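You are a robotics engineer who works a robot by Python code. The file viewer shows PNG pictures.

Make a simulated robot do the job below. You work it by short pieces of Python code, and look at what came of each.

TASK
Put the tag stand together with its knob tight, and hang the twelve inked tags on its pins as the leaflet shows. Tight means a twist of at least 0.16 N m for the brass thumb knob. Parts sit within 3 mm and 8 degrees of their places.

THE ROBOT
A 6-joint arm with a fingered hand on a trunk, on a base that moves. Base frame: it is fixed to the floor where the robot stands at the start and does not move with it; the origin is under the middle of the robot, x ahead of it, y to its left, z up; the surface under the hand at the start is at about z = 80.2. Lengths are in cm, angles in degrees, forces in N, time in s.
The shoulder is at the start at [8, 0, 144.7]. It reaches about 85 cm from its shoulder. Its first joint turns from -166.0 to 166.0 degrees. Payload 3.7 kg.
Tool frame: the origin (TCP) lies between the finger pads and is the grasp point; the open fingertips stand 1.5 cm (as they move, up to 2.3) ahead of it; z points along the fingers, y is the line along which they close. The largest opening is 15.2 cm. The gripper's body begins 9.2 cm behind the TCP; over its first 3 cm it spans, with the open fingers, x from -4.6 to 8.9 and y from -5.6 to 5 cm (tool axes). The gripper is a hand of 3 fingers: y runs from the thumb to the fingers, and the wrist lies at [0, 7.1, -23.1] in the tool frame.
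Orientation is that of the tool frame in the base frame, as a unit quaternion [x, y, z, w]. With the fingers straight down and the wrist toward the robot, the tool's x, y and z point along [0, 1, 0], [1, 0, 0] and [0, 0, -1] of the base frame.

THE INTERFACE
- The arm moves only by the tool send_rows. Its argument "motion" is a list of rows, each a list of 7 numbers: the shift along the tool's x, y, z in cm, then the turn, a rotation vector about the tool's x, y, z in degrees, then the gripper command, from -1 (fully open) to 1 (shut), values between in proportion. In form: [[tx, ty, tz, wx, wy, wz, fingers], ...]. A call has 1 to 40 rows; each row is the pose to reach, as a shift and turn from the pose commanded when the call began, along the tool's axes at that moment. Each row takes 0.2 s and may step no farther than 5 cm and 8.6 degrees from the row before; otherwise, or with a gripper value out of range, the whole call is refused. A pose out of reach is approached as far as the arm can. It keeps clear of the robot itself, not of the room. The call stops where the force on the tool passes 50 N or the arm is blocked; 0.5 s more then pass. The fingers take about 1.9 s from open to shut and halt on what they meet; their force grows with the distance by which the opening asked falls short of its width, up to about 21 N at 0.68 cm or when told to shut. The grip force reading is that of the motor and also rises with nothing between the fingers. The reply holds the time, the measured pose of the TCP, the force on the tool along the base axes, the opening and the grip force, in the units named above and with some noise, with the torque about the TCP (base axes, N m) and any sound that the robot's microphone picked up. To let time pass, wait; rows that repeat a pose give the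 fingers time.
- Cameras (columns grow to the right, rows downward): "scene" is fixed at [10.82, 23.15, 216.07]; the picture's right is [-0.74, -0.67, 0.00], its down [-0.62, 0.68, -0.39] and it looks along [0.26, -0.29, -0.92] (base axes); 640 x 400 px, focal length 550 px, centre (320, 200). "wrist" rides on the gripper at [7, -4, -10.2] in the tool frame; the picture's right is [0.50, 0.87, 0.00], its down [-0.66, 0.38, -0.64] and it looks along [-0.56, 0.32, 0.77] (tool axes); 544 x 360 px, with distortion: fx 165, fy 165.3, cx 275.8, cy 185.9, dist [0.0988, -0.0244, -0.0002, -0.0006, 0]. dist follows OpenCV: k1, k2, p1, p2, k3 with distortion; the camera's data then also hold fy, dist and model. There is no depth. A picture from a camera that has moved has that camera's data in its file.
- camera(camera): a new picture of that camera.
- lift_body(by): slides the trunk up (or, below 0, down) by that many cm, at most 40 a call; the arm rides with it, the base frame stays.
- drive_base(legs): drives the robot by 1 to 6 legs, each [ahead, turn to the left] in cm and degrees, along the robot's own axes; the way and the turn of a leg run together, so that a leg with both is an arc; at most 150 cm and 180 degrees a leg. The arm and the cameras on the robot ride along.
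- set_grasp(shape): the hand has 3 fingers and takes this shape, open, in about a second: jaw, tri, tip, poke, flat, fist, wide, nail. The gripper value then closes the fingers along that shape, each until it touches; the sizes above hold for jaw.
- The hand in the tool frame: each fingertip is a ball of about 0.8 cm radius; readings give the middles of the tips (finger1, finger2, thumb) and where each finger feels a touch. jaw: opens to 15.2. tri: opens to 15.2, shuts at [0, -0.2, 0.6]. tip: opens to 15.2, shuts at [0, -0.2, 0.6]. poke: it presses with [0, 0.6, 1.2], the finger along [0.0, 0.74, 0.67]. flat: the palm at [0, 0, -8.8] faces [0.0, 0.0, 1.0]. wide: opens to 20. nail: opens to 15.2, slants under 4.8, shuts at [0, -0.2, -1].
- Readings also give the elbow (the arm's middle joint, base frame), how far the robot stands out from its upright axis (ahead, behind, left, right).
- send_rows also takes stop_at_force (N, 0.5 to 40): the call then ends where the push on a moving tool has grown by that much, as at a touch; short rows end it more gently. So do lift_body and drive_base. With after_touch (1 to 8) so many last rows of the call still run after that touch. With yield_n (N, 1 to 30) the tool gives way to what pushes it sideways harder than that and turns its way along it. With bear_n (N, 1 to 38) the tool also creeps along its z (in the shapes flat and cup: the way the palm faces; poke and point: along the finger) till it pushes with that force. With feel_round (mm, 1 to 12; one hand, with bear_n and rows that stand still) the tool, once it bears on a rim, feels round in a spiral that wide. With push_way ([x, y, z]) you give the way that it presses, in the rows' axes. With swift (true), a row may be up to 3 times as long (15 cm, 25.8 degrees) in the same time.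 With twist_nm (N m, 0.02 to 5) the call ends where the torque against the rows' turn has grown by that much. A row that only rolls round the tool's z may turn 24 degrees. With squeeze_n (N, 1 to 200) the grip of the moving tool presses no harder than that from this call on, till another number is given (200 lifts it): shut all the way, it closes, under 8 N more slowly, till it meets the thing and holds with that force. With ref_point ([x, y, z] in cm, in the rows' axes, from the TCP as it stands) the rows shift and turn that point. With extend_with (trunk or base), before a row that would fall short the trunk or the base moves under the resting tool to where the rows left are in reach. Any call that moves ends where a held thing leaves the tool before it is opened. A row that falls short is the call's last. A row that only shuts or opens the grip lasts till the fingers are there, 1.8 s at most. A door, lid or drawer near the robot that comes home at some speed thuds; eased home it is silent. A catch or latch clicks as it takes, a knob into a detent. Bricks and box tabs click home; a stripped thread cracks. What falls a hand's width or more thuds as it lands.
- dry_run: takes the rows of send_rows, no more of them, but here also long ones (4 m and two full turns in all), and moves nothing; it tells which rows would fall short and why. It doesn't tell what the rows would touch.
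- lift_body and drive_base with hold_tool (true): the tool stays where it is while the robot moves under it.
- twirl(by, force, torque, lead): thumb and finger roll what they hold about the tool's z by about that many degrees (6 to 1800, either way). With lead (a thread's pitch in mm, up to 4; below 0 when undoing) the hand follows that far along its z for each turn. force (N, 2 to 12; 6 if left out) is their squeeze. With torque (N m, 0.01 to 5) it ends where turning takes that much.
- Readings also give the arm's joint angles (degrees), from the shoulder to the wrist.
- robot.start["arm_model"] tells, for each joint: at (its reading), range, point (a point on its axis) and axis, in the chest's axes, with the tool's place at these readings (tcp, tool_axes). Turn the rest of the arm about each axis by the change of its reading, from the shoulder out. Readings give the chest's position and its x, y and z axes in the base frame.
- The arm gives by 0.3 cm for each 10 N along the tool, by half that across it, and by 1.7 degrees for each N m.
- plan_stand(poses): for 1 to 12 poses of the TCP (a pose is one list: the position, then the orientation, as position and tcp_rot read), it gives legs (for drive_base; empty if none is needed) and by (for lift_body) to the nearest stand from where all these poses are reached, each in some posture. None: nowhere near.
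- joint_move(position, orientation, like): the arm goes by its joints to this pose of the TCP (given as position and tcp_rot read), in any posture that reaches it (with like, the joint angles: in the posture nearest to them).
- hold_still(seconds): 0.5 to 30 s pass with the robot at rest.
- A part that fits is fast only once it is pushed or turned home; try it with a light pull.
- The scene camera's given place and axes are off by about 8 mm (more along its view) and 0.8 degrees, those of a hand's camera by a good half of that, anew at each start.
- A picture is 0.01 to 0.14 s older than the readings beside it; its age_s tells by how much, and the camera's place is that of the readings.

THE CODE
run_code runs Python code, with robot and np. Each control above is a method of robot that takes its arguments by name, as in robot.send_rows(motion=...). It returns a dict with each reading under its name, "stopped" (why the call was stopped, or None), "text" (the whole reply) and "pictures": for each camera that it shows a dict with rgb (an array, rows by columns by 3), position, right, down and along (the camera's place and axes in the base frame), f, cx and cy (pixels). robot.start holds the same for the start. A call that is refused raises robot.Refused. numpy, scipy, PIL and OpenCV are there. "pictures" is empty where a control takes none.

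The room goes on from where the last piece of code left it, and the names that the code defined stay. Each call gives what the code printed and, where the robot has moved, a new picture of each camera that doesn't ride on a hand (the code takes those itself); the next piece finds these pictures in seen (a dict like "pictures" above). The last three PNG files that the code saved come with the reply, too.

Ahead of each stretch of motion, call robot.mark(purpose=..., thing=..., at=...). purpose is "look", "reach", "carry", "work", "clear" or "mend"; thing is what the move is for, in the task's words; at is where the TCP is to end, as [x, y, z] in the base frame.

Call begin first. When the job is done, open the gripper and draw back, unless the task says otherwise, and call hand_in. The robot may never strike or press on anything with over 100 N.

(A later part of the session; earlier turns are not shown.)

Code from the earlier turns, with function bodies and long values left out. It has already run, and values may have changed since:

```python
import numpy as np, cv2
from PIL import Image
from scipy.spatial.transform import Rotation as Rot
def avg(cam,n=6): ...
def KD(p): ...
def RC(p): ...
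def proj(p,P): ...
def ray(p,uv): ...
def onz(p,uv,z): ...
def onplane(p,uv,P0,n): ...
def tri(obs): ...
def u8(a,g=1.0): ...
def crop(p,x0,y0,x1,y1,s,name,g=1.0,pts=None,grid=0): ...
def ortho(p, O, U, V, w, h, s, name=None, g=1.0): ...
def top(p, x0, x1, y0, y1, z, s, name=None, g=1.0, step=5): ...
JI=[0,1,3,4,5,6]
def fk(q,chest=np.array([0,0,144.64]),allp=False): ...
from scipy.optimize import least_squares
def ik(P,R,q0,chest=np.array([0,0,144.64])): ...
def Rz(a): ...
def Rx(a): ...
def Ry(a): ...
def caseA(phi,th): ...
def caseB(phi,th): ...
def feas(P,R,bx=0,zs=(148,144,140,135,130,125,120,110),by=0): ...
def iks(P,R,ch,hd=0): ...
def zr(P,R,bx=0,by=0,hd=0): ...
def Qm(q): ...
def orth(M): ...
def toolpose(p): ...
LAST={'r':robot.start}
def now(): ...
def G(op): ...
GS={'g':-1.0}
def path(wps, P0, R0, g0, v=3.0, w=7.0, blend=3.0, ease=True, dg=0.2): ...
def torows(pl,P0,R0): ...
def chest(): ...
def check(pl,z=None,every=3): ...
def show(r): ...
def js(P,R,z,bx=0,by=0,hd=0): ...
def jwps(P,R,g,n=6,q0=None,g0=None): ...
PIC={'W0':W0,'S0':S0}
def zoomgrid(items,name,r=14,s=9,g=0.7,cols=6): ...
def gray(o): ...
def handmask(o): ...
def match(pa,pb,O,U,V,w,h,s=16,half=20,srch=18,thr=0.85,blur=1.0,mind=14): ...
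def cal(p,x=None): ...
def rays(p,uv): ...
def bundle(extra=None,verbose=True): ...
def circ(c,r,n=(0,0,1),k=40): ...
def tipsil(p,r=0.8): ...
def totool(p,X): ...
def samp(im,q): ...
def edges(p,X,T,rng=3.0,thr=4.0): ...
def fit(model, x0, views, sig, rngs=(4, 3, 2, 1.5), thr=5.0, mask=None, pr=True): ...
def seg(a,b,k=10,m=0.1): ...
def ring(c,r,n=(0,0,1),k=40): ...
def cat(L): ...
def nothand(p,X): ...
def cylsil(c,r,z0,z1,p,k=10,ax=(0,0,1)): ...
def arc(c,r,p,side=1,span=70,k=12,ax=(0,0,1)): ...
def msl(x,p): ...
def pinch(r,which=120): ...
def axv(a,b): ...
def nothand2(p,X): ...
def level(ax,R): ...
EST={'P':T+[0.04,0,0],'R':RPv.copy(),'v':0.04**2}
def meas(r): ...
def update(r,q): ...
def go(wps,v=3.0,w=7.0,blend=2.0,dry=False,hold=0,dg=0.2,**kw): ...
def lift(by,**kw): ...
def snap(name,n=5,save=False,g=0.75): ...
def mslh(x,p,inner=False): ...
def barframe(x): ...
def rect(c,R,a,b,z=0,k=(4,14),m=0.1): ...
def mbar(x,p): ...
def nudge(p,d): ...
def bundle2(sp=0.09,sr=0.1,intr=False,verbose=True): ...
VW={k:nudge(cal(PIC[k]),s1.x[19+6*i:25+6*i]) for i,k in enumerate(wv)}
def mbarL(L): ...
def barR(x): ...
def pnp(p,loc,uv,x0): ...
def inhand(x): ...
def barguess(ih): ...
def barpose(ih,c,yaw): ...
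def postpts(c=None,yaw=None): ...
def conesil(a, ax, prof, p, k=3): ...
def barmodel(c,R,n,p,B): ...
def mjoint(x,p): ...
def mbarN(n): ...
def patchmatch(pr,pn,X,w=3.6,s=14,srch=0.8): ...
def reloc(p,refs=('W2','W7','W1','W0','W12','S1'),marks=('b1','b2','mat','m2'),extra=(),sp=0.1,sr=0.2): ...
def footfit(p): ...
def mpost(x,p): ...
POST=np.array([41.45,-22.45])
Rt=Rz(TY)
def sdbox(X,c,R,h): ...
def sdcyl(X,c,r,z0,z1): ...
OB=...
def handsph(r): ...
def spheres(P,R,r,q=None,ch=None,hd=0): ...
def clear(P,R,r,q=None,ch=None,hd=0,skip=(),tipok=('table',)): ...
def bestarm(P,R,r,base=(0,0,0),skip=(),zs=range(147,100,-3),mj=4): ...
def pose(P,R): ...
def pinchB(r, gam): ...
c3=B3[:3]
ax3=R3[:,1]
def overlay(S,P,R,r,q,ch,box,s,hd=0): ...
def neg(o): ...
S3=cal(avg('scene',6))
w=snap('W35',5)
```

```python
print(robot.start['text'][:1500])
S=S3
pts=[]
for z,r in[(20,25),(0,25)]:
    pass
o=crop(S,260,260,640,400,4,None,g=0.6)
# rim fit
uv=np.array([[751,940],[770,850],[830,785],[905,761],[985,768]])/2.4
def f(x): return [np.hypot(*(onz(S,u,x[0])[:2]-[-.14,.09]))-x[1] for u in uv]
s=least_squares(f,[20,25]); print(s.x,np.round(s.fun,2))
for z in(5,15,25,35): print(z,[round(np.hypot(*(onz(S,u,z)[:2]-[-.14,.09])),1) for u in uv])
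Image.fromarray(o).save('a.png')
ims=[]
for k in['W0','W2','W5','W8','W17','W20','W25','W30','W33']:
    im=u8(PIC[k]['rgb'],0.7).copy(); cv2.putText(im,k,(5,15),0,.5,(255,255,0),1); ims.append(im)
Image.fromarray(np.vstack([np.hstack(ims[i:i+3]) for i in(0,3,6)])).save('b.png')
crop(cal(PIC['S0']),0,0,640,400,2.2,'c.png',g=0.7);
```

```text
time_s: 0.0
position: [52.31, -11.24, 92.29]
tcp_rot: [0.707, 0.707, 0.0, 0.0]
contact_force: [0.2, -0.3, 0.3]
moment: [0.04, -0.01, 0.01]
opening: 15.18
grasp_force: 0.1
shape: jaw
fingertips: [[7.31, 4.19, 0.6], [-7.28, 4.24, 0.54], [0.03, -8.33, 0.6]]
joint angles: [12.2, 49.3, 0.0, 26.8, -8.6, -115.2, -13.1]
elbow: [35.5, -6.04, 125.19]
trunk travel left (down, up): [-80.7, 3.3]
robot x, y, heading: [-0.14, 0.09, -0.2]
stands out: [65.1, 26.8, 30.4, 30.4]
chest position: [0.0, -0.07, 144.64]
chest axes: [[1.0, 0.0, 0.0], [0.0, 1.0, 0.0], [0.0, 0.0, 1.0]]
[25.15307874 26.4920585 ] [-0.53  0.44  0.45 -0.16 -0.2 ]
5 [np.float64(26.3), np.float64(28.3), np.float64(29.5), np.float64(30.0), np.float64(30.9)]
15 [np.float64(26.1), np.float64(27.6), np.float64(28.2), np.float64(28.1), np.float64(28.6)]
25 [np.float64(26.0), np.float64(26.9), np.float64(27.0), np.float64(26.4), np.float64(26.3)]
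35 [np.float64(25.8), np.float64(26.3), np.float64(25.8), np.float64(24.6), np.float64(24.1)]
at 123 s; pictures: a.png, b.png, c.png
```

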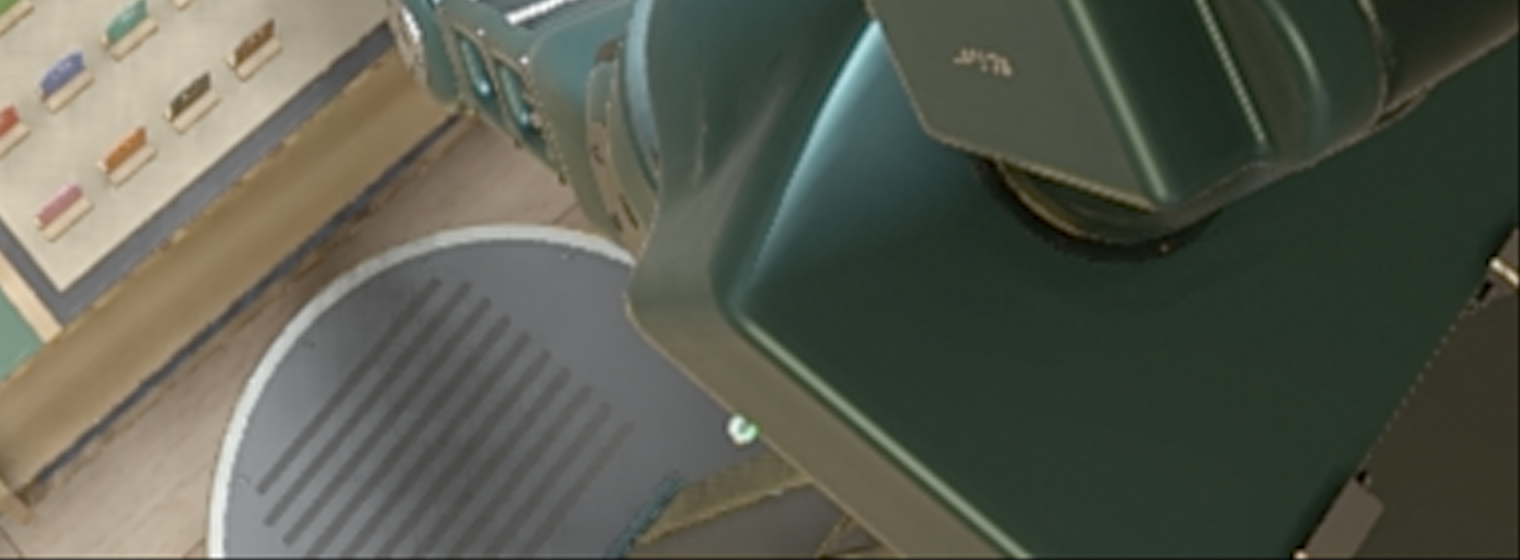

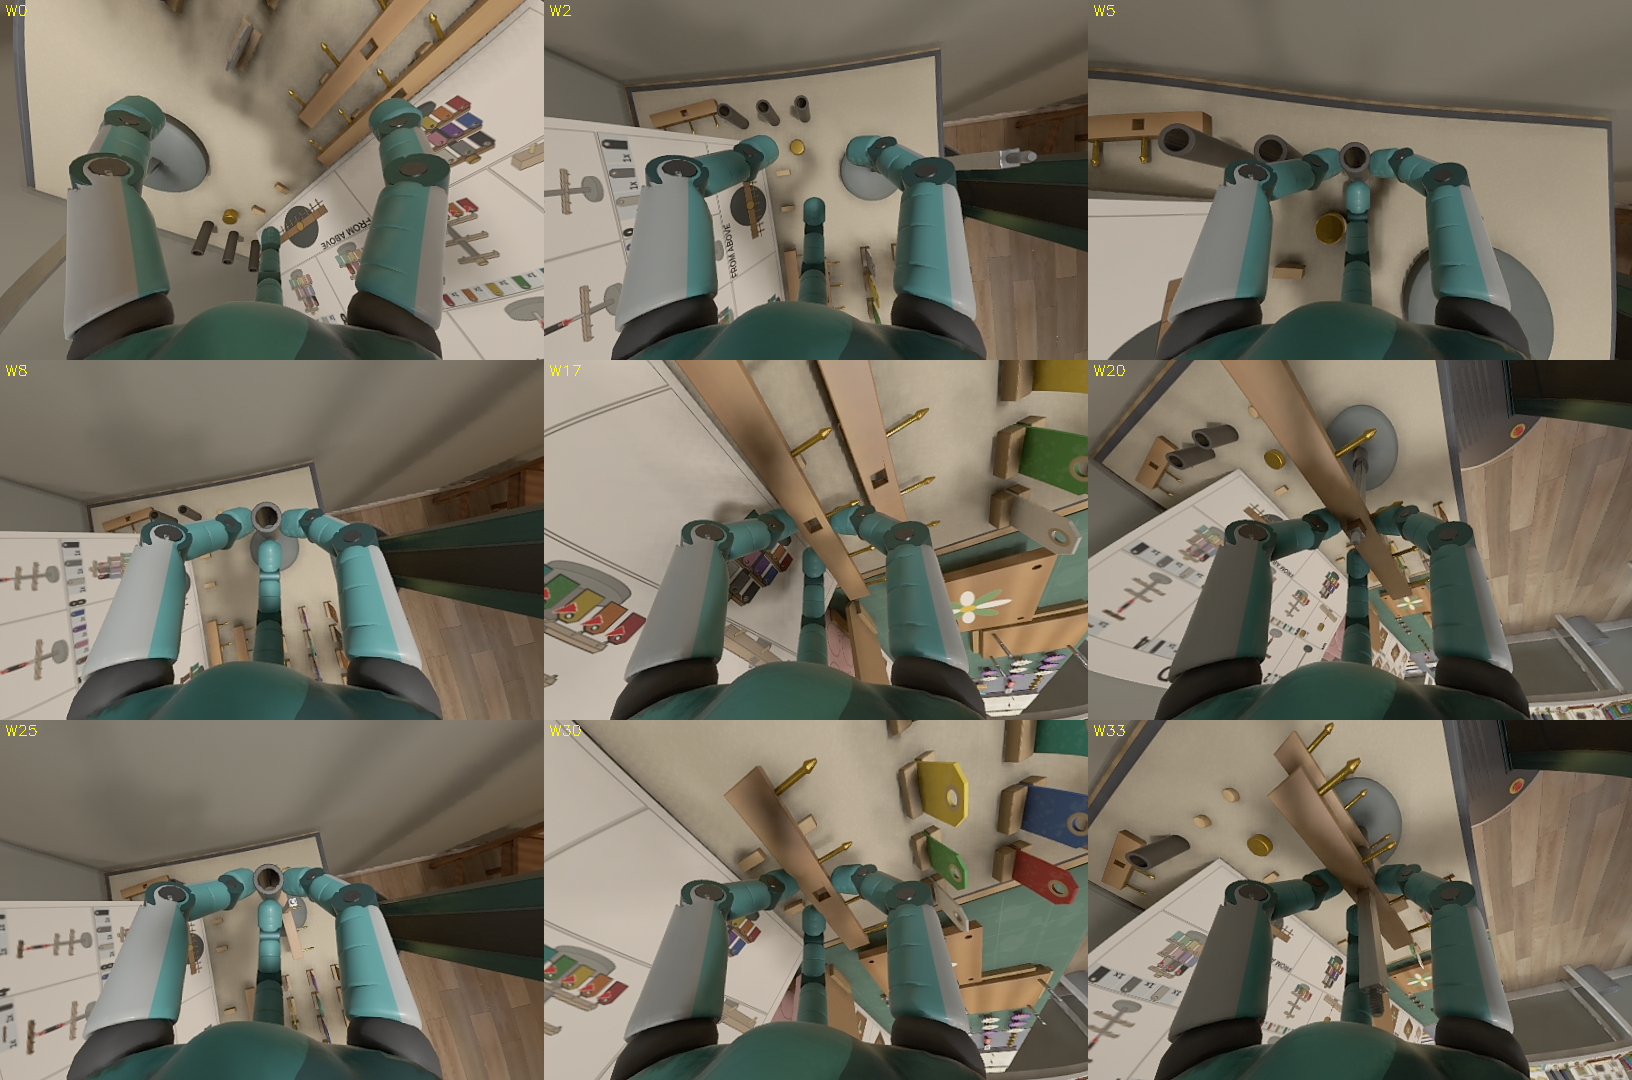

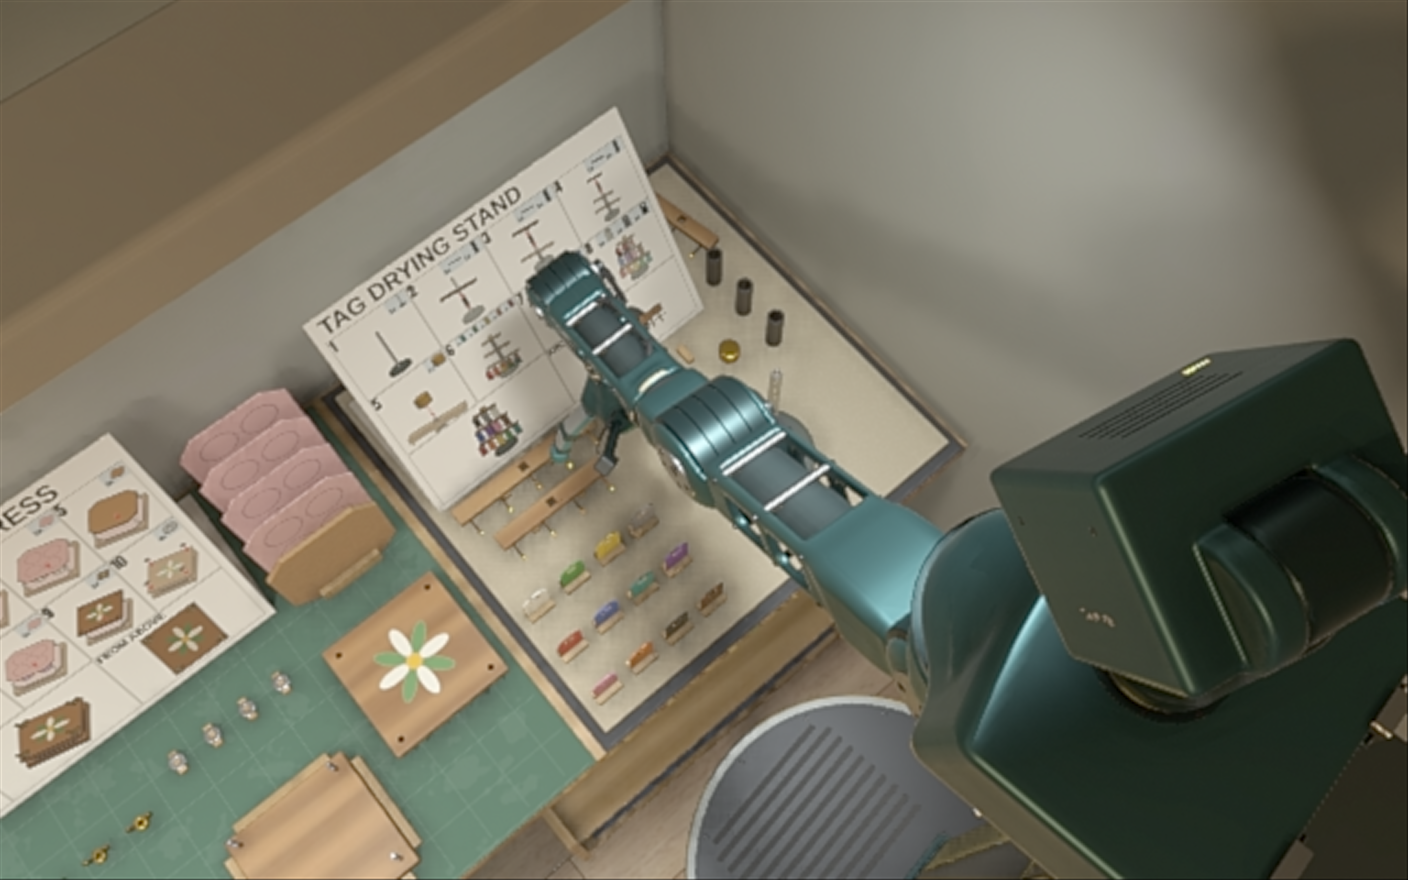

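```python
w=cal(PIC['W35'])
uvS=np.array([[209,540],[232,410],[290,320],[400,247],[510,225],[620,248]])/4+[260,260]
uvW=np.array([[935,273],[985,262],[1040,232],[1085,188],[1117,135]])/2.6
def f(x): return [np.hypot(*(onz(S3,u,x[0])[:2]-x[2:4]))-x[1] for u in uvS]+[np.hypot(*(onz(w,u,x[0])[:2]-x[2:4]))-x[1] for u in uvW]
s=least_squares(f,[20,25,0,0]); print(np.round(s.x,1),np.round(s.fun,2))
z=s.x[0]
print([np.round(onz(S3,u,z)[:2],1).tolist() for u in uvS]); print([np.round(onz(w,u,z)[:2],1).tolist() for u in uvW])
a=top(S3,-35,45,-50,50,z,8,None,g=0.6,step=10); b=top(w,-35,45,-50,50,z,8,None,g=0.6,step=10)
Image.fromarray(np.hstack([a,b])).save('a.png')
a=top(cal(PIC['W2']),-75,45,-60,40,0,7,None,g=0.5,step=10); b=top(cal(PIC['W25']),-75,45,-60,40,0,7,None,g=0.5,step=10)
Image.fromarray(np.hstack([a,b])).save('b.png')
```

```text
[28.2 24.5  1.8  0.1] [ 0.15  0.06 -0.14 -0.33  0.06  0.35 -0.4   0.06  0.71  0.41 -0.93]
[[19.5, 17.3], [24.9, 8.4], [26.1, -0.3], [23.1, -11.2], [17.3, -18.9], [9.0, -23.6]]
[[16.1, 19.5], [8.3, 23.8], [-0.7, 25.2], [-8.0, 23.1], [-13.1, 18.4]]
at 123 s; pictures: a.png, b.png
```

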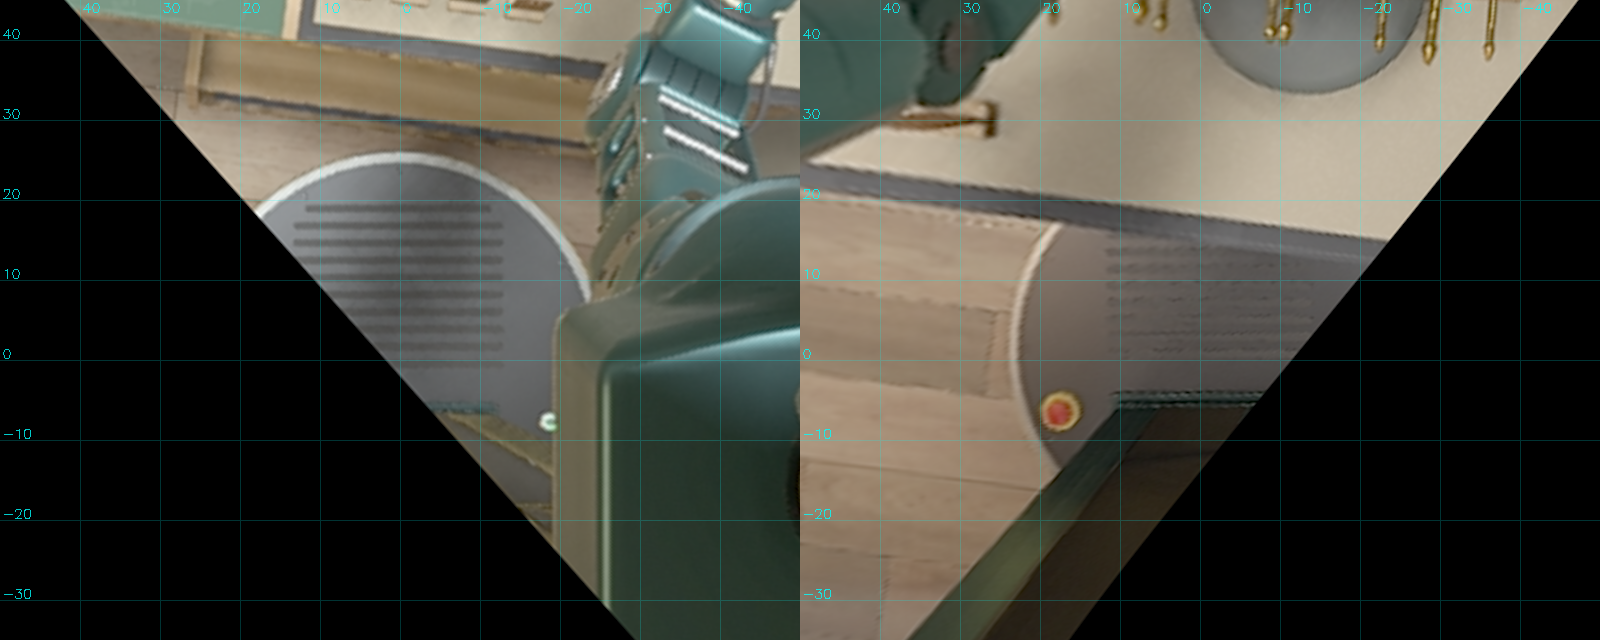

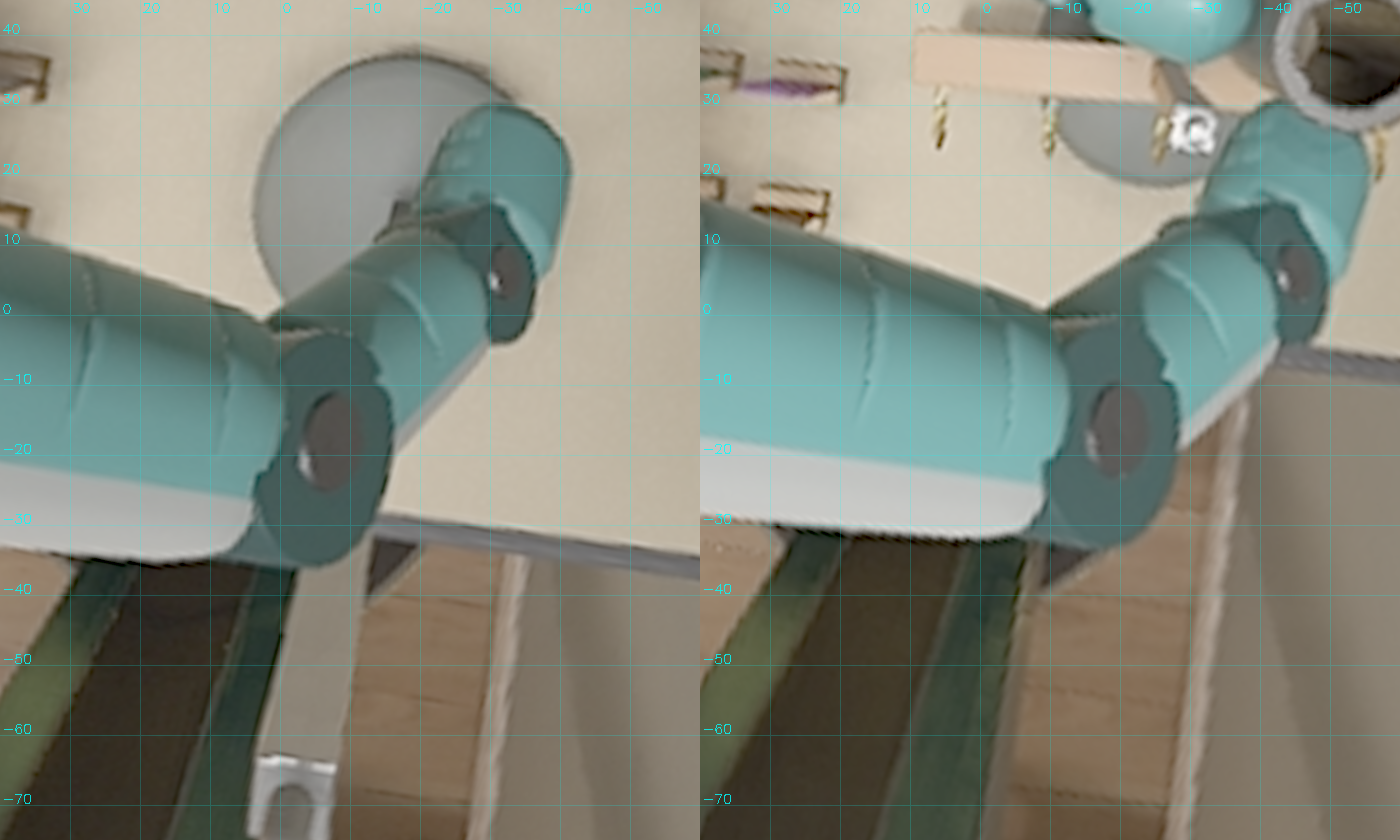

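```python
print(c3,ax3)
OB['post']=lambda X:np.minimum(sdcyl(X,POST,1.1,81,103.6),sdcyl(X,POST,.7,81,105.5))
def barpick(th,s,dl,dz=-.25):
    R=caseA(181.7+dl,-th)@Rz(120); return c3+ax3*s+[0,0,dz]-R@pinch(2.05,120),R
for base in[(2,-8.6,-45),(2,-8.6,-55),(2,-8.6,-65),(1.5,-8,-55)]:
    print(base)
    for th in(40,43,46,49):
      for s in(-1.1,0):
        for dl in(-2,-6):
            P,R=barpick(th,s,dl)
            b=bestarm(P,R,2.4,base,skip=('sleeve3','wall'),zs=range(147,110,-2))
            print('  ',th,s,dl,b[0] if b else None, clear(P,R,2.4,skip=[k for k in OB if k!='wall']))
```

```text
[ 71.60663505 -40.47378782  82.15503639] [0.99956896 0.02935815 0.        ]
(2, -8.6, -45)
   40 -1.1 -2 ((-0.1, 'post/elbow'), 127, [-24, 53, 31, -30, -59, -59]) (0.3, 'wall/thumb')
   40 -1.1 -6 ((-0.5, 'post/elbow'), 127, [-25, 54, 30, -32, -61, -54]) (0.6, 'wall/thumb')
   40 0 -2 ((-0.6, 'post/elbow'), 125, [-24, 56, 29, -30, -60, -59]) (0.5, 'wall/thumb')
   40 0 -6 ((-1.0, 'post/elbow'), 125, [-25, 57, 27, -32, -62, -54]) (0.8, 'wall/thumb')
   43 -1.1 -2 ((0.7, 'post/elbow'), 129, [-23, 51, 29, -31, -53, -55]) (0.3, 'wall/thumb')
   43 -1.1 -6 ((0.3, 'post/elbow'), 129, [-24, 52, 27, -33, -55, -50]) (0.6, 'wall/thumb')
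   43 0 -2 ((-0.0, 'post/elbow'), 127, [-24, 54, 28, -31, -55, -56]) (0.5, 'wall/thumb')
   43 0 -6 ((-0.4, 'post/elbow'), 127, [-25, 55, 26, -33, -57, -50]) (0.8, 'wall/thumb')
   46 -1.1 -2 ((1.4, 'table/thumb'), 131, [-23, 52, 21, -34, -45, -49]) (0.3, 'wall/thumb')
   46 -1.1 -6 ((1.0, 'post/fore'), 131, [-24, 53, 19, -37, -46, -43]) (0.6, 'wall/thumb')
   46 0 -2 ((0.9, 'post/elbow'), 129, [-23, 53, 23, -33, -47, -51]) (0.5, 'wall/thumb')
   46 0 -6 ((0.7, 'post/elbow'), 129, [-24, 54, 20, -36, -49, -44]) (0.8, 'wall/thumb')
   49 -1.1 -2 ((1.0, 'table/cam'), 131, [-22, 47, 30, -32, -45, -51]) (0.3, 'wall/thumb')
   49 -1.1 -6 ((0.4, 'post/fore'), 131, [-24, 47, 29, -35, -47, -44]) (0.6, 'wall/thumb')
   49 0 -2 ((0.7, 'post/elbow'), 129, [-23, 49, 31, -31, -48, -52]) (0.5, 'wall/thumb')
   49 0 -6 ((0.0, 'post/fore'), 129, [-24, 49, 30, -34, -50, -46]) (0.8, 'wall/thumb')
(2, -8.6, -55)
   40 -1.1 -2 ((1.4, 'post/elbow'), 127, [-35, 58, 20, -33, -55, -54]) (0.3, 'wall/thumb')
   40 -1.1 -6 ((-0.4, 'post/elbow'), 125, [-36, 55, 31, -32, -64, -54]) (0.6, 'wall/thumb')
   40 0 -2 ((-0.3, 'post/elbow'), 123, [-35, 58, 30, -30, -63, -59]) (0.5, 'wall/thumb')
   40 0 -6 ((-0.8, 'post/elbow'), 123, [-36, 59, 28, -32, -65, -54]) (0.8, 'wall/thumb')
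   43 -1.1 -2 ((0.7, 'post/elbow'), 127, [-34, 52, 32, -30, -57, -56]) (0.3, 'wall/thumb')
   43 -1.1 -6 ((0.2, 'post/elbow'), 127, [-35, 52, 30, -33, -59, -51]) (0.6, 'wall/thumb')
   43 0 -2 ((0.1, 'post/elbow'), 125, [-35, 55, 30, -30, -58, -57]) (0.5, 'wall/thumb')
   43 0 -6 ((-0.4, 'post/elbow'), 125, [-36, 56, 28, -32, -60, -51]) (0.8, 'wall/thumb')
   46 -1.1 -2 ((1.3, 'post/fore'), 129, [-34, 51, 28, -32, -50, -52]) (0.3, 'wall/thumb')
   46 -1.1 -6 ((0.8, 'post/fore'), 129, [-35, 51, 27, -35, -52, -46]) (0.6, 'wall/thumb')
   46 0 -2 ((0.7, 'post/elbow'), 127, [-35, 53, 28, -31, -52, -53]) (0.5, 'wall/thumb')
   46 0 -6 ((0.2, 'post/elbow'), 127, [-36, 54, 26, -34, -54, -47]) (0.8, 'wall/thumb')
   49 -1.1 -2 ((1.0, 'table/cam'), 129, [-34, 47, 34, -31, -50, -52]) (0.3, 'wall/thumb')
   49 -1.1 -6 ((0.5, 'post/fore'), 129, [-35, 47, 34, -34, -52, -47]) (0.6, 'wall/thumb')
   49 0 -2 ((1.0, 'table/cam'), 129, [-34, 54, 20, -35, -43, -46]) (0.5, 'wall/thumb')
   49 0 -6 ((0.3, 'post/fore'), 127, [-35, 50, 34, -33, -54, -48]) (0.8, 'wall/thumb')
(2, -8.6, -65)
   40 -1.1 -2 ((0.5, 'post/elbow'), 123, [-46, 57, 31, -30, -64, -59]) (0.3, 'wall/thumb')
   40 -1.1 -6 ((-0.0, 'post/elbow'), 123, [-47, 58, 29, -32, -66, -54]) (0.6, 'wall/thumb')
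   40 0 -2 ((0.1, 'post/elbow'), 121, [-46, 61, 26, -30, -64, -58]) (0.5, 'wall/thumb')
   40 0 -6 ((-0.4, 'post/elbow'), 121, [-47, 63, 23, -32, -65, -53]) (0.8, 'wall/thumb')
   43 -1.1 -2 ((1.1, 'post/elbow'), 125, [-46, 54, 32, -30, -59, -56]) (0.3, 'wall/thumb')
   43 -1.1 -6 ((0.5, 'post/elbow'), 125, [-47, 55, 30, -32, -61, -51]) (0.6, 'wall/thumb')
   43 0 -2 ((0.5, 'post/elbow'), 123, [-46, 58, 28, -30, -60, -56]) (0.5, 'wall/thumb')
   43 0 -6 ((-0.1, 'post/elbow'), 123, [-47, 59, 26, -33, -61, -50]) (0.8, 'wall/thumb')
   46 -1.1 -2 ((1.4, 'table/thumb'), 127, [-45, 52, 29, -31, -53, -53]) (0.3, 'wall/thumb')
   46 -1.1 -6 ((0.9, 'post/fore'), 127, [-46, 53, 28, -34, -55, -47]) (0.6, 'wall/thumb')
   46 0 -2 ((1.0, 'post/elbow'), 125, [-46, 55, 28, -31, -54, -53]) (0.5, 'wall/thumb')
   46 0 -6 ((0.4, 'post/elbow'), 125, [-47, 56, 25, -34, -56, -47]) (0.8, 'wall/thumb')
   49 -1.1 -2 ((1.0, 'table/cam'), 129, [-45, 52, 23, -34, -45, -47]) (0.3, 'wall/thumb')
   49 -1.1 -6 ((1.0, 'table/cam'), 129, [-46, 53, 21, -38, -47, -40]) (0.6, 'wall/thumb')
   49 0 -2 ((1.0, 'table/cam'), 127, [-45, 55, 23, -33, -47, -48]) (0.5, 'wall/thumb')
   49 0 -6 ((1.0, 'table/cam'), 127, [-46, 56, 20, -37, -49, -41]) (0.8, 'wall/thumb')
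(1.5, -8, -55)
   40 -1.1 -2 ((0.5, 'post/elbow'), 125, [-34, 58, 24, -31, -58, -57]) (0.3, 'wall/thumb')
   40 -1.1 -6 ((0.4, 'post/elbow'), 125, [-35, 60, 20, -33, -59, -51]) (0.6, 'wall/thumb')
   40 0 -2 ((-0.6, 'post/elbow'), 121, [-35, 60, 30, -29, -65, -61]) (0.5, 'wall/thumb')
   40 0 -6 ((-1.0, 'post/elbow'), 121, [-36, 61, 28, -31, -66, -55]) (0.8, 'wall/thumb')
   43 -1.1 -2 ((1.2, 'post/elbow'), 127, [-34, 56, 22, -32, -52, -53]) (0.3, 'wall/thumb')
   43 -1.1 -6 ((-0.0, 'post/elbow'), 125, [-35, 54, 33, -31, -61, -53]) (0.6, 'wall/thumb')
   43 0 -2 ((-0.2, 'post/elbow'), 123, [-34, 56, 31, -29, -60, -59]) (0.5, 'wall/thumb')
   43 0 -6 ((-0.6, 'post/elbow'), 123, [-35, 57, 30, -32, -62, -53]) (0.8, 'wall/thumb')
   46 -1.1 -2 ((1.0, 'post/fore'), 127, [-34, 51, 32, -30, -53, -55]) (0.3, 'wall/thumb')
   46 -1.1 -6 ((0.3, 'post/fore'), 127, [-35, 52, 31, -33, -56, -49]) (0.6, 'wall/thumb')
   46 0 -2 ((0.5, 'post/elbow'), 125, [-34, 54, 30, -30, -55, -55]) (0.5, 'wall/thumb')
   46 0 -6 ((-0.2, 'post/elbow'), 125, [-35, 55, 29, -32, -57, -50]) (0.8, 'wall/thumb')
   49 -1.1 -2 ((1.0, 'table/cam'), 129, [-33, 51, 26, -32, -46, -50]) (0.3, 'wall/thumb')
   49 -1.1 -6 ((0.6, 'post/fore'), 129, [-34, 51, 25, -35, -48, -44]) (0.6, 'wall/thumb')
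   49 0 -2 ((1.0, 'table/cam'), 127, [-34, 53, 26, -32, -48, -51]) (0.5, 'wall/thumb')
   49 0 -6 ((0.3, 'post/fore'), 127, [-35, 53, 25, -35, -50, -45]) (0.8, 'wall/thumb')
at 123 s; pictures: none, as the robot has not moved
```

```python
for base in[(2,-8.6,-50),(2,-8.6,-58)]:
    print(base)
    for phi in(45,60,75,90,105,120):
        for th in(0,4,8):
            R=caseA(phi,th); P=np.array([62.85,-37,86.3])-R@[0,0,.6]
            b=bestarm(P,R,2.4,base,skip=('sleeve3',),zs=range(147,105,-2))
            if b: print('  ',phi,th,b[0],zr(P,R,*base))
    for phi in(90,105,120,135,150):
        R=caseA(phi,0); print('  post',phi,[ (z,[np.round(q[JI]).astype(int).tolist() for q in iks([41.5,-22.4,z],R,[base[0],base[1],147.5],base[2])]) for z in(111.5,103.2)])
```

```text
(2, -8.6, -50)
   60 8 ((-0.1, 'post/elbow'), 111, [-32, 81, 19, -33, -105, -86]) 108-112
   75 0 ((1.0, 'leaflet/f2'), 121, [-35, 70, 21, -40, -91, -91]) 102-120
   75 4 ((1.4, 'leaflet/f2'), 121, [-33, 70, 22, -36, -91, -93]) 102-120
   75 8 ((1.7, 'leaflet/f2'), 121, [-32, 71, 22, -32, -91, -94]) 102-120
   90 0 ((-0.2, 'leaflet/f2'), 127, [-35, 61, 28, -39, -80, -102]) 102-128
   90 4 ((0.2, 'leaflet/f2'), 127, [-33, 64, 23, -35, -78, -102]) 102-126
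   90 8 ((0.5, 'leaflet/f2'), 125, [-32, 66, 25, -31, -81, -106]) 102-126
   105 0 ((-1.2, 'leaflet/f2'), 133, [-34, 59, 21, -39, -62, -108]) 102-132
   105 4 ((-1.1, 'leaflet/f2'), 131, [-33, 60, 22, -33, -65, -113]) 102-130
   105 8 ((-0.8, 'leaflet/f2'), 127, [-31, 61, 30, -27, -74, -120]) 102-128
   120 0 ((-1.1, 'leaflet/f2'), 135, [-33, 52, 30, -32, -55, -125]) 102-136
   120 4 ((-1.0, 'leaflet/f2'), 133, [-32, 56, 28, -27, -58, -129]) 102-134
   120 8 ((-1.5, 'wall/cam'), 131, [-31, 62, 20, -24, -59, -131]) 102-130
  post 90 [(111.5, []), (103.2, [[-49, 12, 111, -45, -114, -113]])]
  post 105 [(111.5, []), (103.2, [[-49, 9, 115, -40, -106, -124]])]
  post 120 [(111.5, [[-47, 16, 128, -36, -114, -147]]), (103.2, [[-47, 7, 119, -33, -99, -136]])]
  post 135 [(111.5, [[-45, 14, 131, -26, -110, -157]]), (103.2, [[-45, 5, 121, -24, -93, -149]])]
  post 150 [(111.5, [[-42, 13, 133, -14, -107, -167]]), (103.2, [[-42, 3, 123, -14, -88, -163]])]
(2, -8.6, -58)
   75 0 ((-0.7, 'post/elbow'), 115, [-44, 75, 23, -40, -97, -95]) 104-116
   75 4 ((1.2, 'post/elbow'), 117, [-42, 75, 19, -36, -93, -93]) 104-116
   75 8 ((1.7, 'leaflet/f2'), 117, [-41, 76, 19, -32, -93, -94]) 104-116
   90 0 ((-0.2, 'leaflet/f2'), 125, [-44, 64, 26, -39, -81, -101]) 102-126
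   90 4 ((0.2, 'leaflet/f2'), 123, [-42, 66, 28, -35, -84, -105]) 102-124
   90 8 ((0.5, 'leaflet/f2'), 123, [-40, 70, 20, -31, -80, -105]) 102-122
   105 0 ((-1.2, 'leaflet/f2'), 131, [-43, 60, 23, -38, -65, -109]) 102-130
   105 4 ((-1.1, 'leaflet/f2'), 129, [-41, 62, 23, -33, -68, -114]) 102-128
   105 8 ((-0.8, 'leaflet/f2'), 125, [-40, 64, 28, -27, -75, -120]) 102-126
   120 0 ((-1.1, 'leaflet/f2'), 133, [-42, 53, 32, -31, -59, -126]) 102-134
   120 4 ((-1.0, 'leaflet/f2'), 131, [-41, 57, 29, -27, -61, -130]) 102-132
   120 8 ((-1.5, 'wall/cam'), 129, [-39, 63, 21, -24, -61, -131]) 102-128
  post 90 [(111.5, []), (103.2, [[-58, 13, 109, -45, -114, -112]])]
  post 105 [(111.5, []), (103.2, [[-58, 11, 113, -40, -107, -123]])]
  post 120 [(111.5, [[-56, 17, 126, -37, -114, -146]]), (103.2, [[-56, 8, 117, -34, -99, -135]])]
  post 135 [(111.5, [[-54, 15, 129, -27, -110, -156]]), (103.2, [[-54, 6, 120, -25, -93, -148]])]
  post 150 [(111.5, [[-51, 14, 131, -15, -107, -166]]), (103.2, [[-51, 4, 122, -15, -88, -161]])]
at 123 s; pictures: none, as the robot has not moved
```

```python
A=cal(PIC['S0']); B=dict(S3); B['position']=S3['position']-[0,0,146.43-144.64]
for n,ua,ub in[('headFL top',(993,470),(1093,497)),('head corner2',(1100,478),(1215,505)),('head far',(1352,340),(1508,346)),('head low',(1203,692),(1322,748)),('chest',(913,742),(1002,803))]:
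    ua=np.array(ua)/2.2; ub=np.array(ub)/2.4
    print(n,np.round(tri([(A,ua),(B,ub)])[0],1),[np.round(onz(A,ua,z)[:2],1).tolist() for z in(150,160,170,180)])
```

```text
headFL top [ 13.9  -0.4 165.4] [[15.0, -7.6], [14.3, -2.9], [13.6, 1.7], [12.9, 6.4]]
head corner2 [ 10.   -1.2 169.6] [[9.9, -11.4], [10.0, -6.2], [10.0, -1.0], [10.1, 4.2]]
head far [  6.6  -4.7 181.6] [[3.4, -29.7], [4.4, -21.8], [5.4, -13.9], [6.4, -6.0]]
head low [ -4.8 -12.  132.5] [[-1.7, -4.6], [0.1, -0.4], [1.9, 3.8], [3.6, 8.0]]
chest [  8.8   9.4 154.7] [[8.7, 8.4], [9.0, 10.7], [9.2, 13.0], [9.4, 15.2]]
at 123 s; pictures: none, as the robot has not moved
```

```python
def simdrive(legs,b0,n=4):
    x,y,h=b0; o=[]
    for d,t in legs:
        for i in range(n):
            hm=np.radians(h+t/n/2); x+=d/n*np.cos(hm); y+=d/n*np.sin(hm); h+=t/n; o.append((x,y,h))
    return o
for legs in([[-10.8,-48],[17.2,0]],[[-5.7,0],[0,-48],[11.5,0]]):
    for b in simdrive(legs,(0,0,0),3):
        print(np.round(b,1),[np.round(q[JI]).astype(int).tolist() for q in iks(EST['P'],EST['R'],[b[0],b[1],146.4],b[2])])
    print()
```

```text
[ -3.6   0.5 -16. ] [[6, 24, 108, -29, -103, -147]]
[ -6.9   2.  -32. ] [[-13, 30, 98, -30, -100, -143]]
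[ -9.6   4.3 -48. ] [[-30, 36, 86, -30, -95, -139]]
[ -5.8   0.  -48. ] [[-34, 29, 100, -32, -103, -140]]
[ -1.9  -4.2 -48. ] [[-39, 22, 111, -35, -109, -140]]
[  1.9  -8.5 -48. ] []

[-1.9  0.   0. ] [[25, 23, 110, -27, -103, -150]]
[-3.8  0.   0. ] [[24, 25, 106, -28, -101, -148]]
[-5.7  0.   0. ] [[23, 28, 102, -28, -100, -147]]
[ -5.7   0.  -16. ] [[4, 27, 103, -30, -102, -145]]
[ -5.7   0.  -32. ] [[-15, 27, 102, -31, -103, -143]]
[ -5.7   0.  -48. ] [[-34, 29, 100, -32, -103, -140]]
[ -3.1  -2.8 -48. ] [[-37, 24, 108, -34, -107, -140]]
[ -0.6  -5.7 -48. ] [[-41, 20, 115, -37, -111, -140]]
[  2.   -8.5 -48. ] []
at 123 s; pictures: none, as the robot has not moved
```

```python
def drive(legs,**kw):
    c0,h0=chest(); r=robot.drive_base(legs=legs,**kw); LAST['r']=r
    P,R,_,_=meas(r); EST['P'],EST['R'],EST['v']=P,R,0.06**2
    print(r['robot x, y, heading']); return update(r,0.05)
robot.mark(purpose='reach',thing='third sleeve',at=[62.85,-37.0,86.9])
r=drive([[-5.6,0],[0,-48]],hold_tool=True)
print(r['text'])
```

```text
[-5.15, -0.28, -46.9]
stopped None | P [ 42.65 -21.23 108.46] inn [0. 0. 0.] [0. 0. 0.] F [-0.1, 0.3, -0.6] M [0.01, 0.0, -0.02] op 4.45 gf 0.0 q [-34, 28, 101, -32, -103, -140] chest [-5.45, -0.02, 146.37]
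   fingertips: [[2.73, 1.51, 0.64], [-2.69, 1.57, 0.57], [0.01, -3.04, 0.63]]
time_s: 131.2
position: [42.64, -21.21, 108.51]
tcp_rot: [-0.194, 0.981, 0.01, -0.012]
contact_force: [-0.1, 0.3, -0.6]
moment: [0.01, 0.0, -0.02]
opening: 4.45
grasp_force: 0.0
shape: jaw
fingertips: [[2.73, 1.51, 0.64], [-2.69, 1.57, 0.57], [0.01, -3.04, 0.63]]
joint angles: [-34.0, 28.2, 0.0, 100.8, -32.2, -102.9, -140.2]
elbow: [18.93, -10.08, 118.01]
trunk travel left (down, up): [-82.5, 1.5]
robot x, y, heading: [-5.15, -0.28, -46.9]
stands out: [55.8, 26.8, 30.4, 30.4]
chest position: [-5.45, -0.02, 146.37]
chest axes: [[0.685, -0.7285, 0.0], [0.7285, 0.685, -0.0002], [0.0001, 0.0001, 1.0]]
at 131 s; pictures: scene
```

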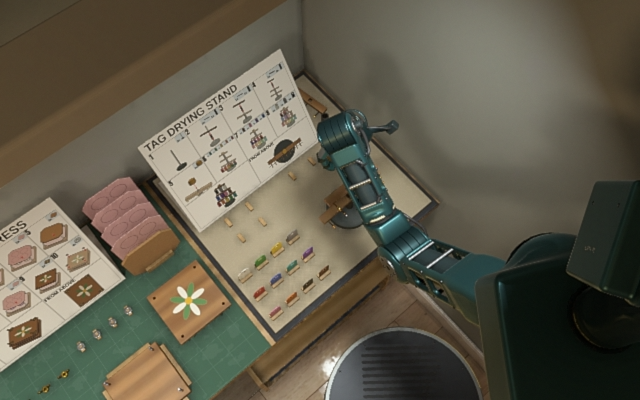

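```python
w=snap('W36',5)
w35=cal(PIC['W35'])
for p in(w35,w):
    footfit(p); q=reloc(p); fit(mpost,[41.5,-22.4,104.45,-7.8],[p],[.5,.5,.02,1],mask=nothand)
```

```text
fit [ 41.515 -22.553   5.921] n [102] med 0.11 inl 0.86
reloc [-0.18 -0.01  0.03 -0.15  0.01  0.29] n 196 1 med 0.06 [0.2]
fit [ 41.597 -22.363 104.449  -7.689] n [37] med 0.25 inl 0.7
fit [ 41.383 -22.482   5.909] n [98] med 0.09 inl 0.93
reloc [-0.08 -0.07 -0.01 -0.08 -0.04  0.18] n 212 1 med 0.07 [0.1]
fit [ 41.427 -22.328 104.448  -8.445] n [39] med 0.39 inl 0.59
at 131 s; pictures: none, as the robot has not moved
```

```python
crop(cal(avg('scene',4)),220,220,520,400,5,'a.png',g=0.55,pts=[Rt@[d,y,0] for d in(31,33) for y in range(-20,30,10)]+[np.array([0,-36.3,0])+Rt@[x,0,0] for x in range(-10,30,5)])
r=drive([[11.1,-3]])
print(r['text'])
```

```text
[1.94, -8.48, -50.1]
stopped None | P [ 48.49 -31.69 108.6 ] inn [0. 0. 0.] [0. 0. 0.] F [-0.9, -0.8, 0.6] M [-0.03, -0.03, 0.0] op 4.45 gf 0.0 q [-34, 28, 101, -32, -103, -140] chest [1.5, -7.62, 146.51]
   fingertips: [[2.73, 1.51, 0.64], [-2.69, 1.57, 0.57], [0.01, -3.04, 0.63]]
time_s: 132.6
position: [48.51, -31.69, 108.59]
tcp_rot: [-0.165, 0.986, 0.009, -0.01]
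contact_force: [-0.9, -0.8, 0.6]
moment: [-0.03, -0.03, 0.0]
opening: 4.45
grasp_force: 0.0
shape: jaw
fingertips: [[2.73, 1.51, 0.64], [-2.69, 1.57, 0.57], [0.01, -3.04, 0.63]]
joint angles: [-33.9, 28.1, 0.0, 100.8, -32.1, -102.9, -140.2]
elbow: [25.59, -19.45, 118.01]
trunk travel left (down, up): [-82.5, 1.5]
robot x, y, heading: [1.94, -8.48, -50.1]
stands out: [55.3, 26.8, 30.4, 30.4]
chest position: [1.5, -7.62, 146.51]
chest axes: [[0.6444, -0.7647, 0.0046], [0.7647, 0.6444, -0.0004], [-0.0027, 0.0038, 1.0]]
at 133 s; pictures: scene, a.png
```

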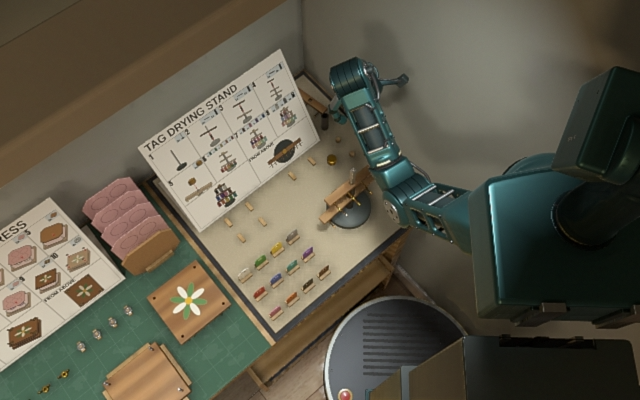

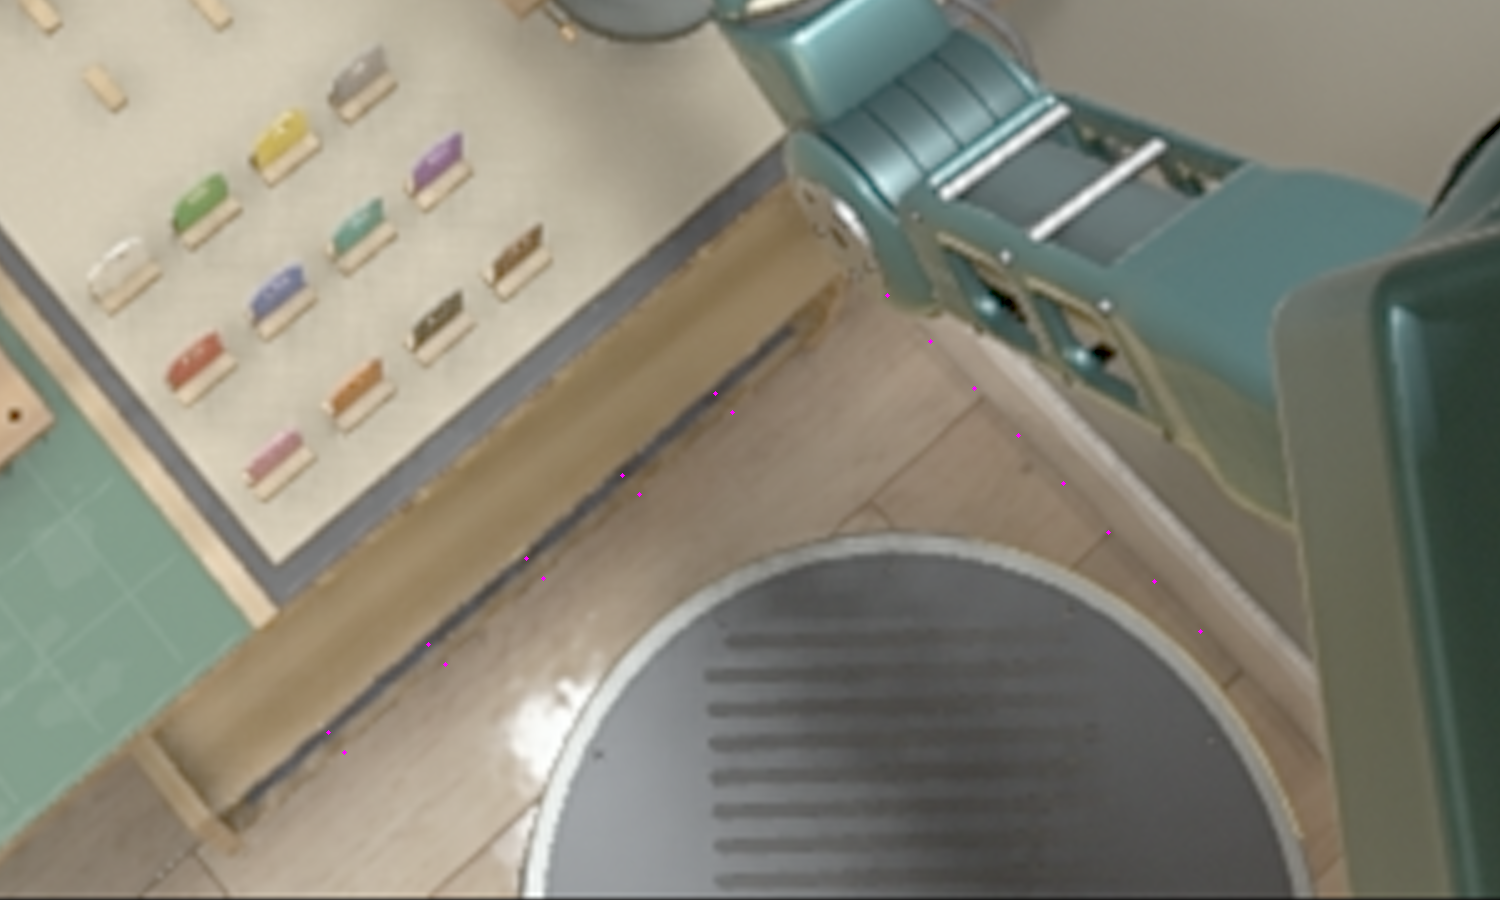

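```python
Ps=[now() for i in range(6)]
print(np.round([p for p,R in Ps],2)); 
print([np.round(np.degrees(Rot.from_matrix(R@EST['R'].T).as_rotvec()),2).tolist() for p,R in Ps])
print(robot.dry_run(motion=[[0,0,0,0,0,0,GS['g']]])['text'])
```

```text
[[ 48.48 -31.68 108.61]
 [ 48.48 -31.68 108.61]
 [ 48.48 -31.68 108.61]
 [ 48.48 -31.68 108.61]
 [ 48.48 -31.68 108.61]
 [ 48.48 -31.68 108.61]]
[[-0.08, 0.07, 0.04], [-0.08, 0.07, 0.04], [-0.08, 0.07, 0.04], [-0.08, 0.07, 0.04], [-0.08, 0.07, 0.04], [-0.08, 0.07, 0.04]]
every row is in reach
fingertips at the last pose, as now bent (base frame): [[45.8, -31.5, 108.0], [50.8, -29.7, 107.9], [49.8, -35.0, 107.8]]
at 133 s; pictures: scene
```

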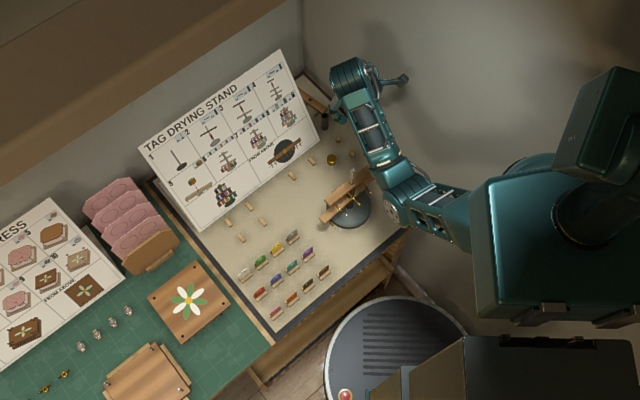

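```python
BASE=(1.8,-8.2,-50)
w=snap('W37',5,save=True)
R=caseA(76,6); P=np.array([62.85,-37,86.3])-R@[0,0,.6]
print(bestarm(P,R,2.4,BASE,skip=('sleeve3',),zs=range(147,105,-1))[:6])
zt=119.5; dz=146.5-zt
for d in(0,2,5,10,15,dz):
    q=iks(P+[0,0,d],R,[BASE[0],BASE[1],zt+d],BASE[2])[0]
    print(d,np.round(q[JI]),clear(P+[0,0,d],R,2.4,q,[BASE[0],BASE[1],zt+d],BASE[2],skip=('sleeve3',)))
pl=go([(P+[0,0,dz],R,G(3.4))],dry=True)
for p_,R_,g_ in pl: print(clear(p_,R_,2.6),end=' ')
```

```text
[((1.5, 'leaflet/f2'), 120, [-32, 72, 21, -34, -90, -95]), ((1.0, 'post/elbow'), 119, [-32, 71, 24, -34, -93, -96]), ((0.3, 'post/elbow'), 118, [-32, 71, 27, -34, -95, -98]), ((-0.2, 'post/elbow'), 117, [-32, 71, 28, -34, -96, -99]), ((-0.7, 'post/elbow'), 116, [-32, 72, 30, -34, -98, -100]), ((-1.2, 'post/elbow'), 115, [-32, 72, 31, -34, -99, -101])]
0 [-32.  72.  23. -34. -92. -96.] (1.5, 'post/elbow')
2 [-32.  72.  23. -34. -92. -96.] (1.2, 'leaflet/f2')
5 [-32.  72.  23. -34. -92. -96.] (1.4, 'leaflet/f2')
10 [-32.  72.  23. -34. -92. -96.] (2.1, 'wall/thumb')
15 [-32.  72.  23. -34. -92. -96.] (2.1, 'wall/thumb')
27.0 [-32.  72.  23. -34. -92. -96.] (2.1, 'wall/thumb')
0 [ 49.1 -31.9 108.8] [[-34, 29, 99, -33, -103, -139]] elbow [ 26.   3. 119.]
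3 [ 55.7 -34.4 111.2] [[-33, 45, 75, -35, -103, -123]] elbow [ 32.   7. 125.]
6 [ 62.2 -36.8 113.7] [[-32, 69, 28, -34, -93, -99]] elbow [ 38.  10. 138.]
7 [ 62.8 -37.1 113.9] [] elbow 
8 would fall short: row 8 (row 8: the arm is stretched; short by 0.3 cm and 1.0 degrees; the last pose is in reach with the trunk moved by -5.0 cm; with extend_with the robot looks for a place from which the rows are in reach)
fingertips at the last pose, as now bent (base frame): [[60.9, -35.3, 113.3], [66.2, -36.5, 113.3], [62.5, -40.4, 112.8]]
(3.7, 'wall/cam') (3.5, 'wall/cam') (3.3, 'wall/cam') (3.1, 'wall/cam') (3.1, 'wall/cam') (2.6, 'wall/thumb') (2.2, 'wall/thumb') (2.0, 'wall/thumb')
at 133 s; pictures: scene, W37.png
```

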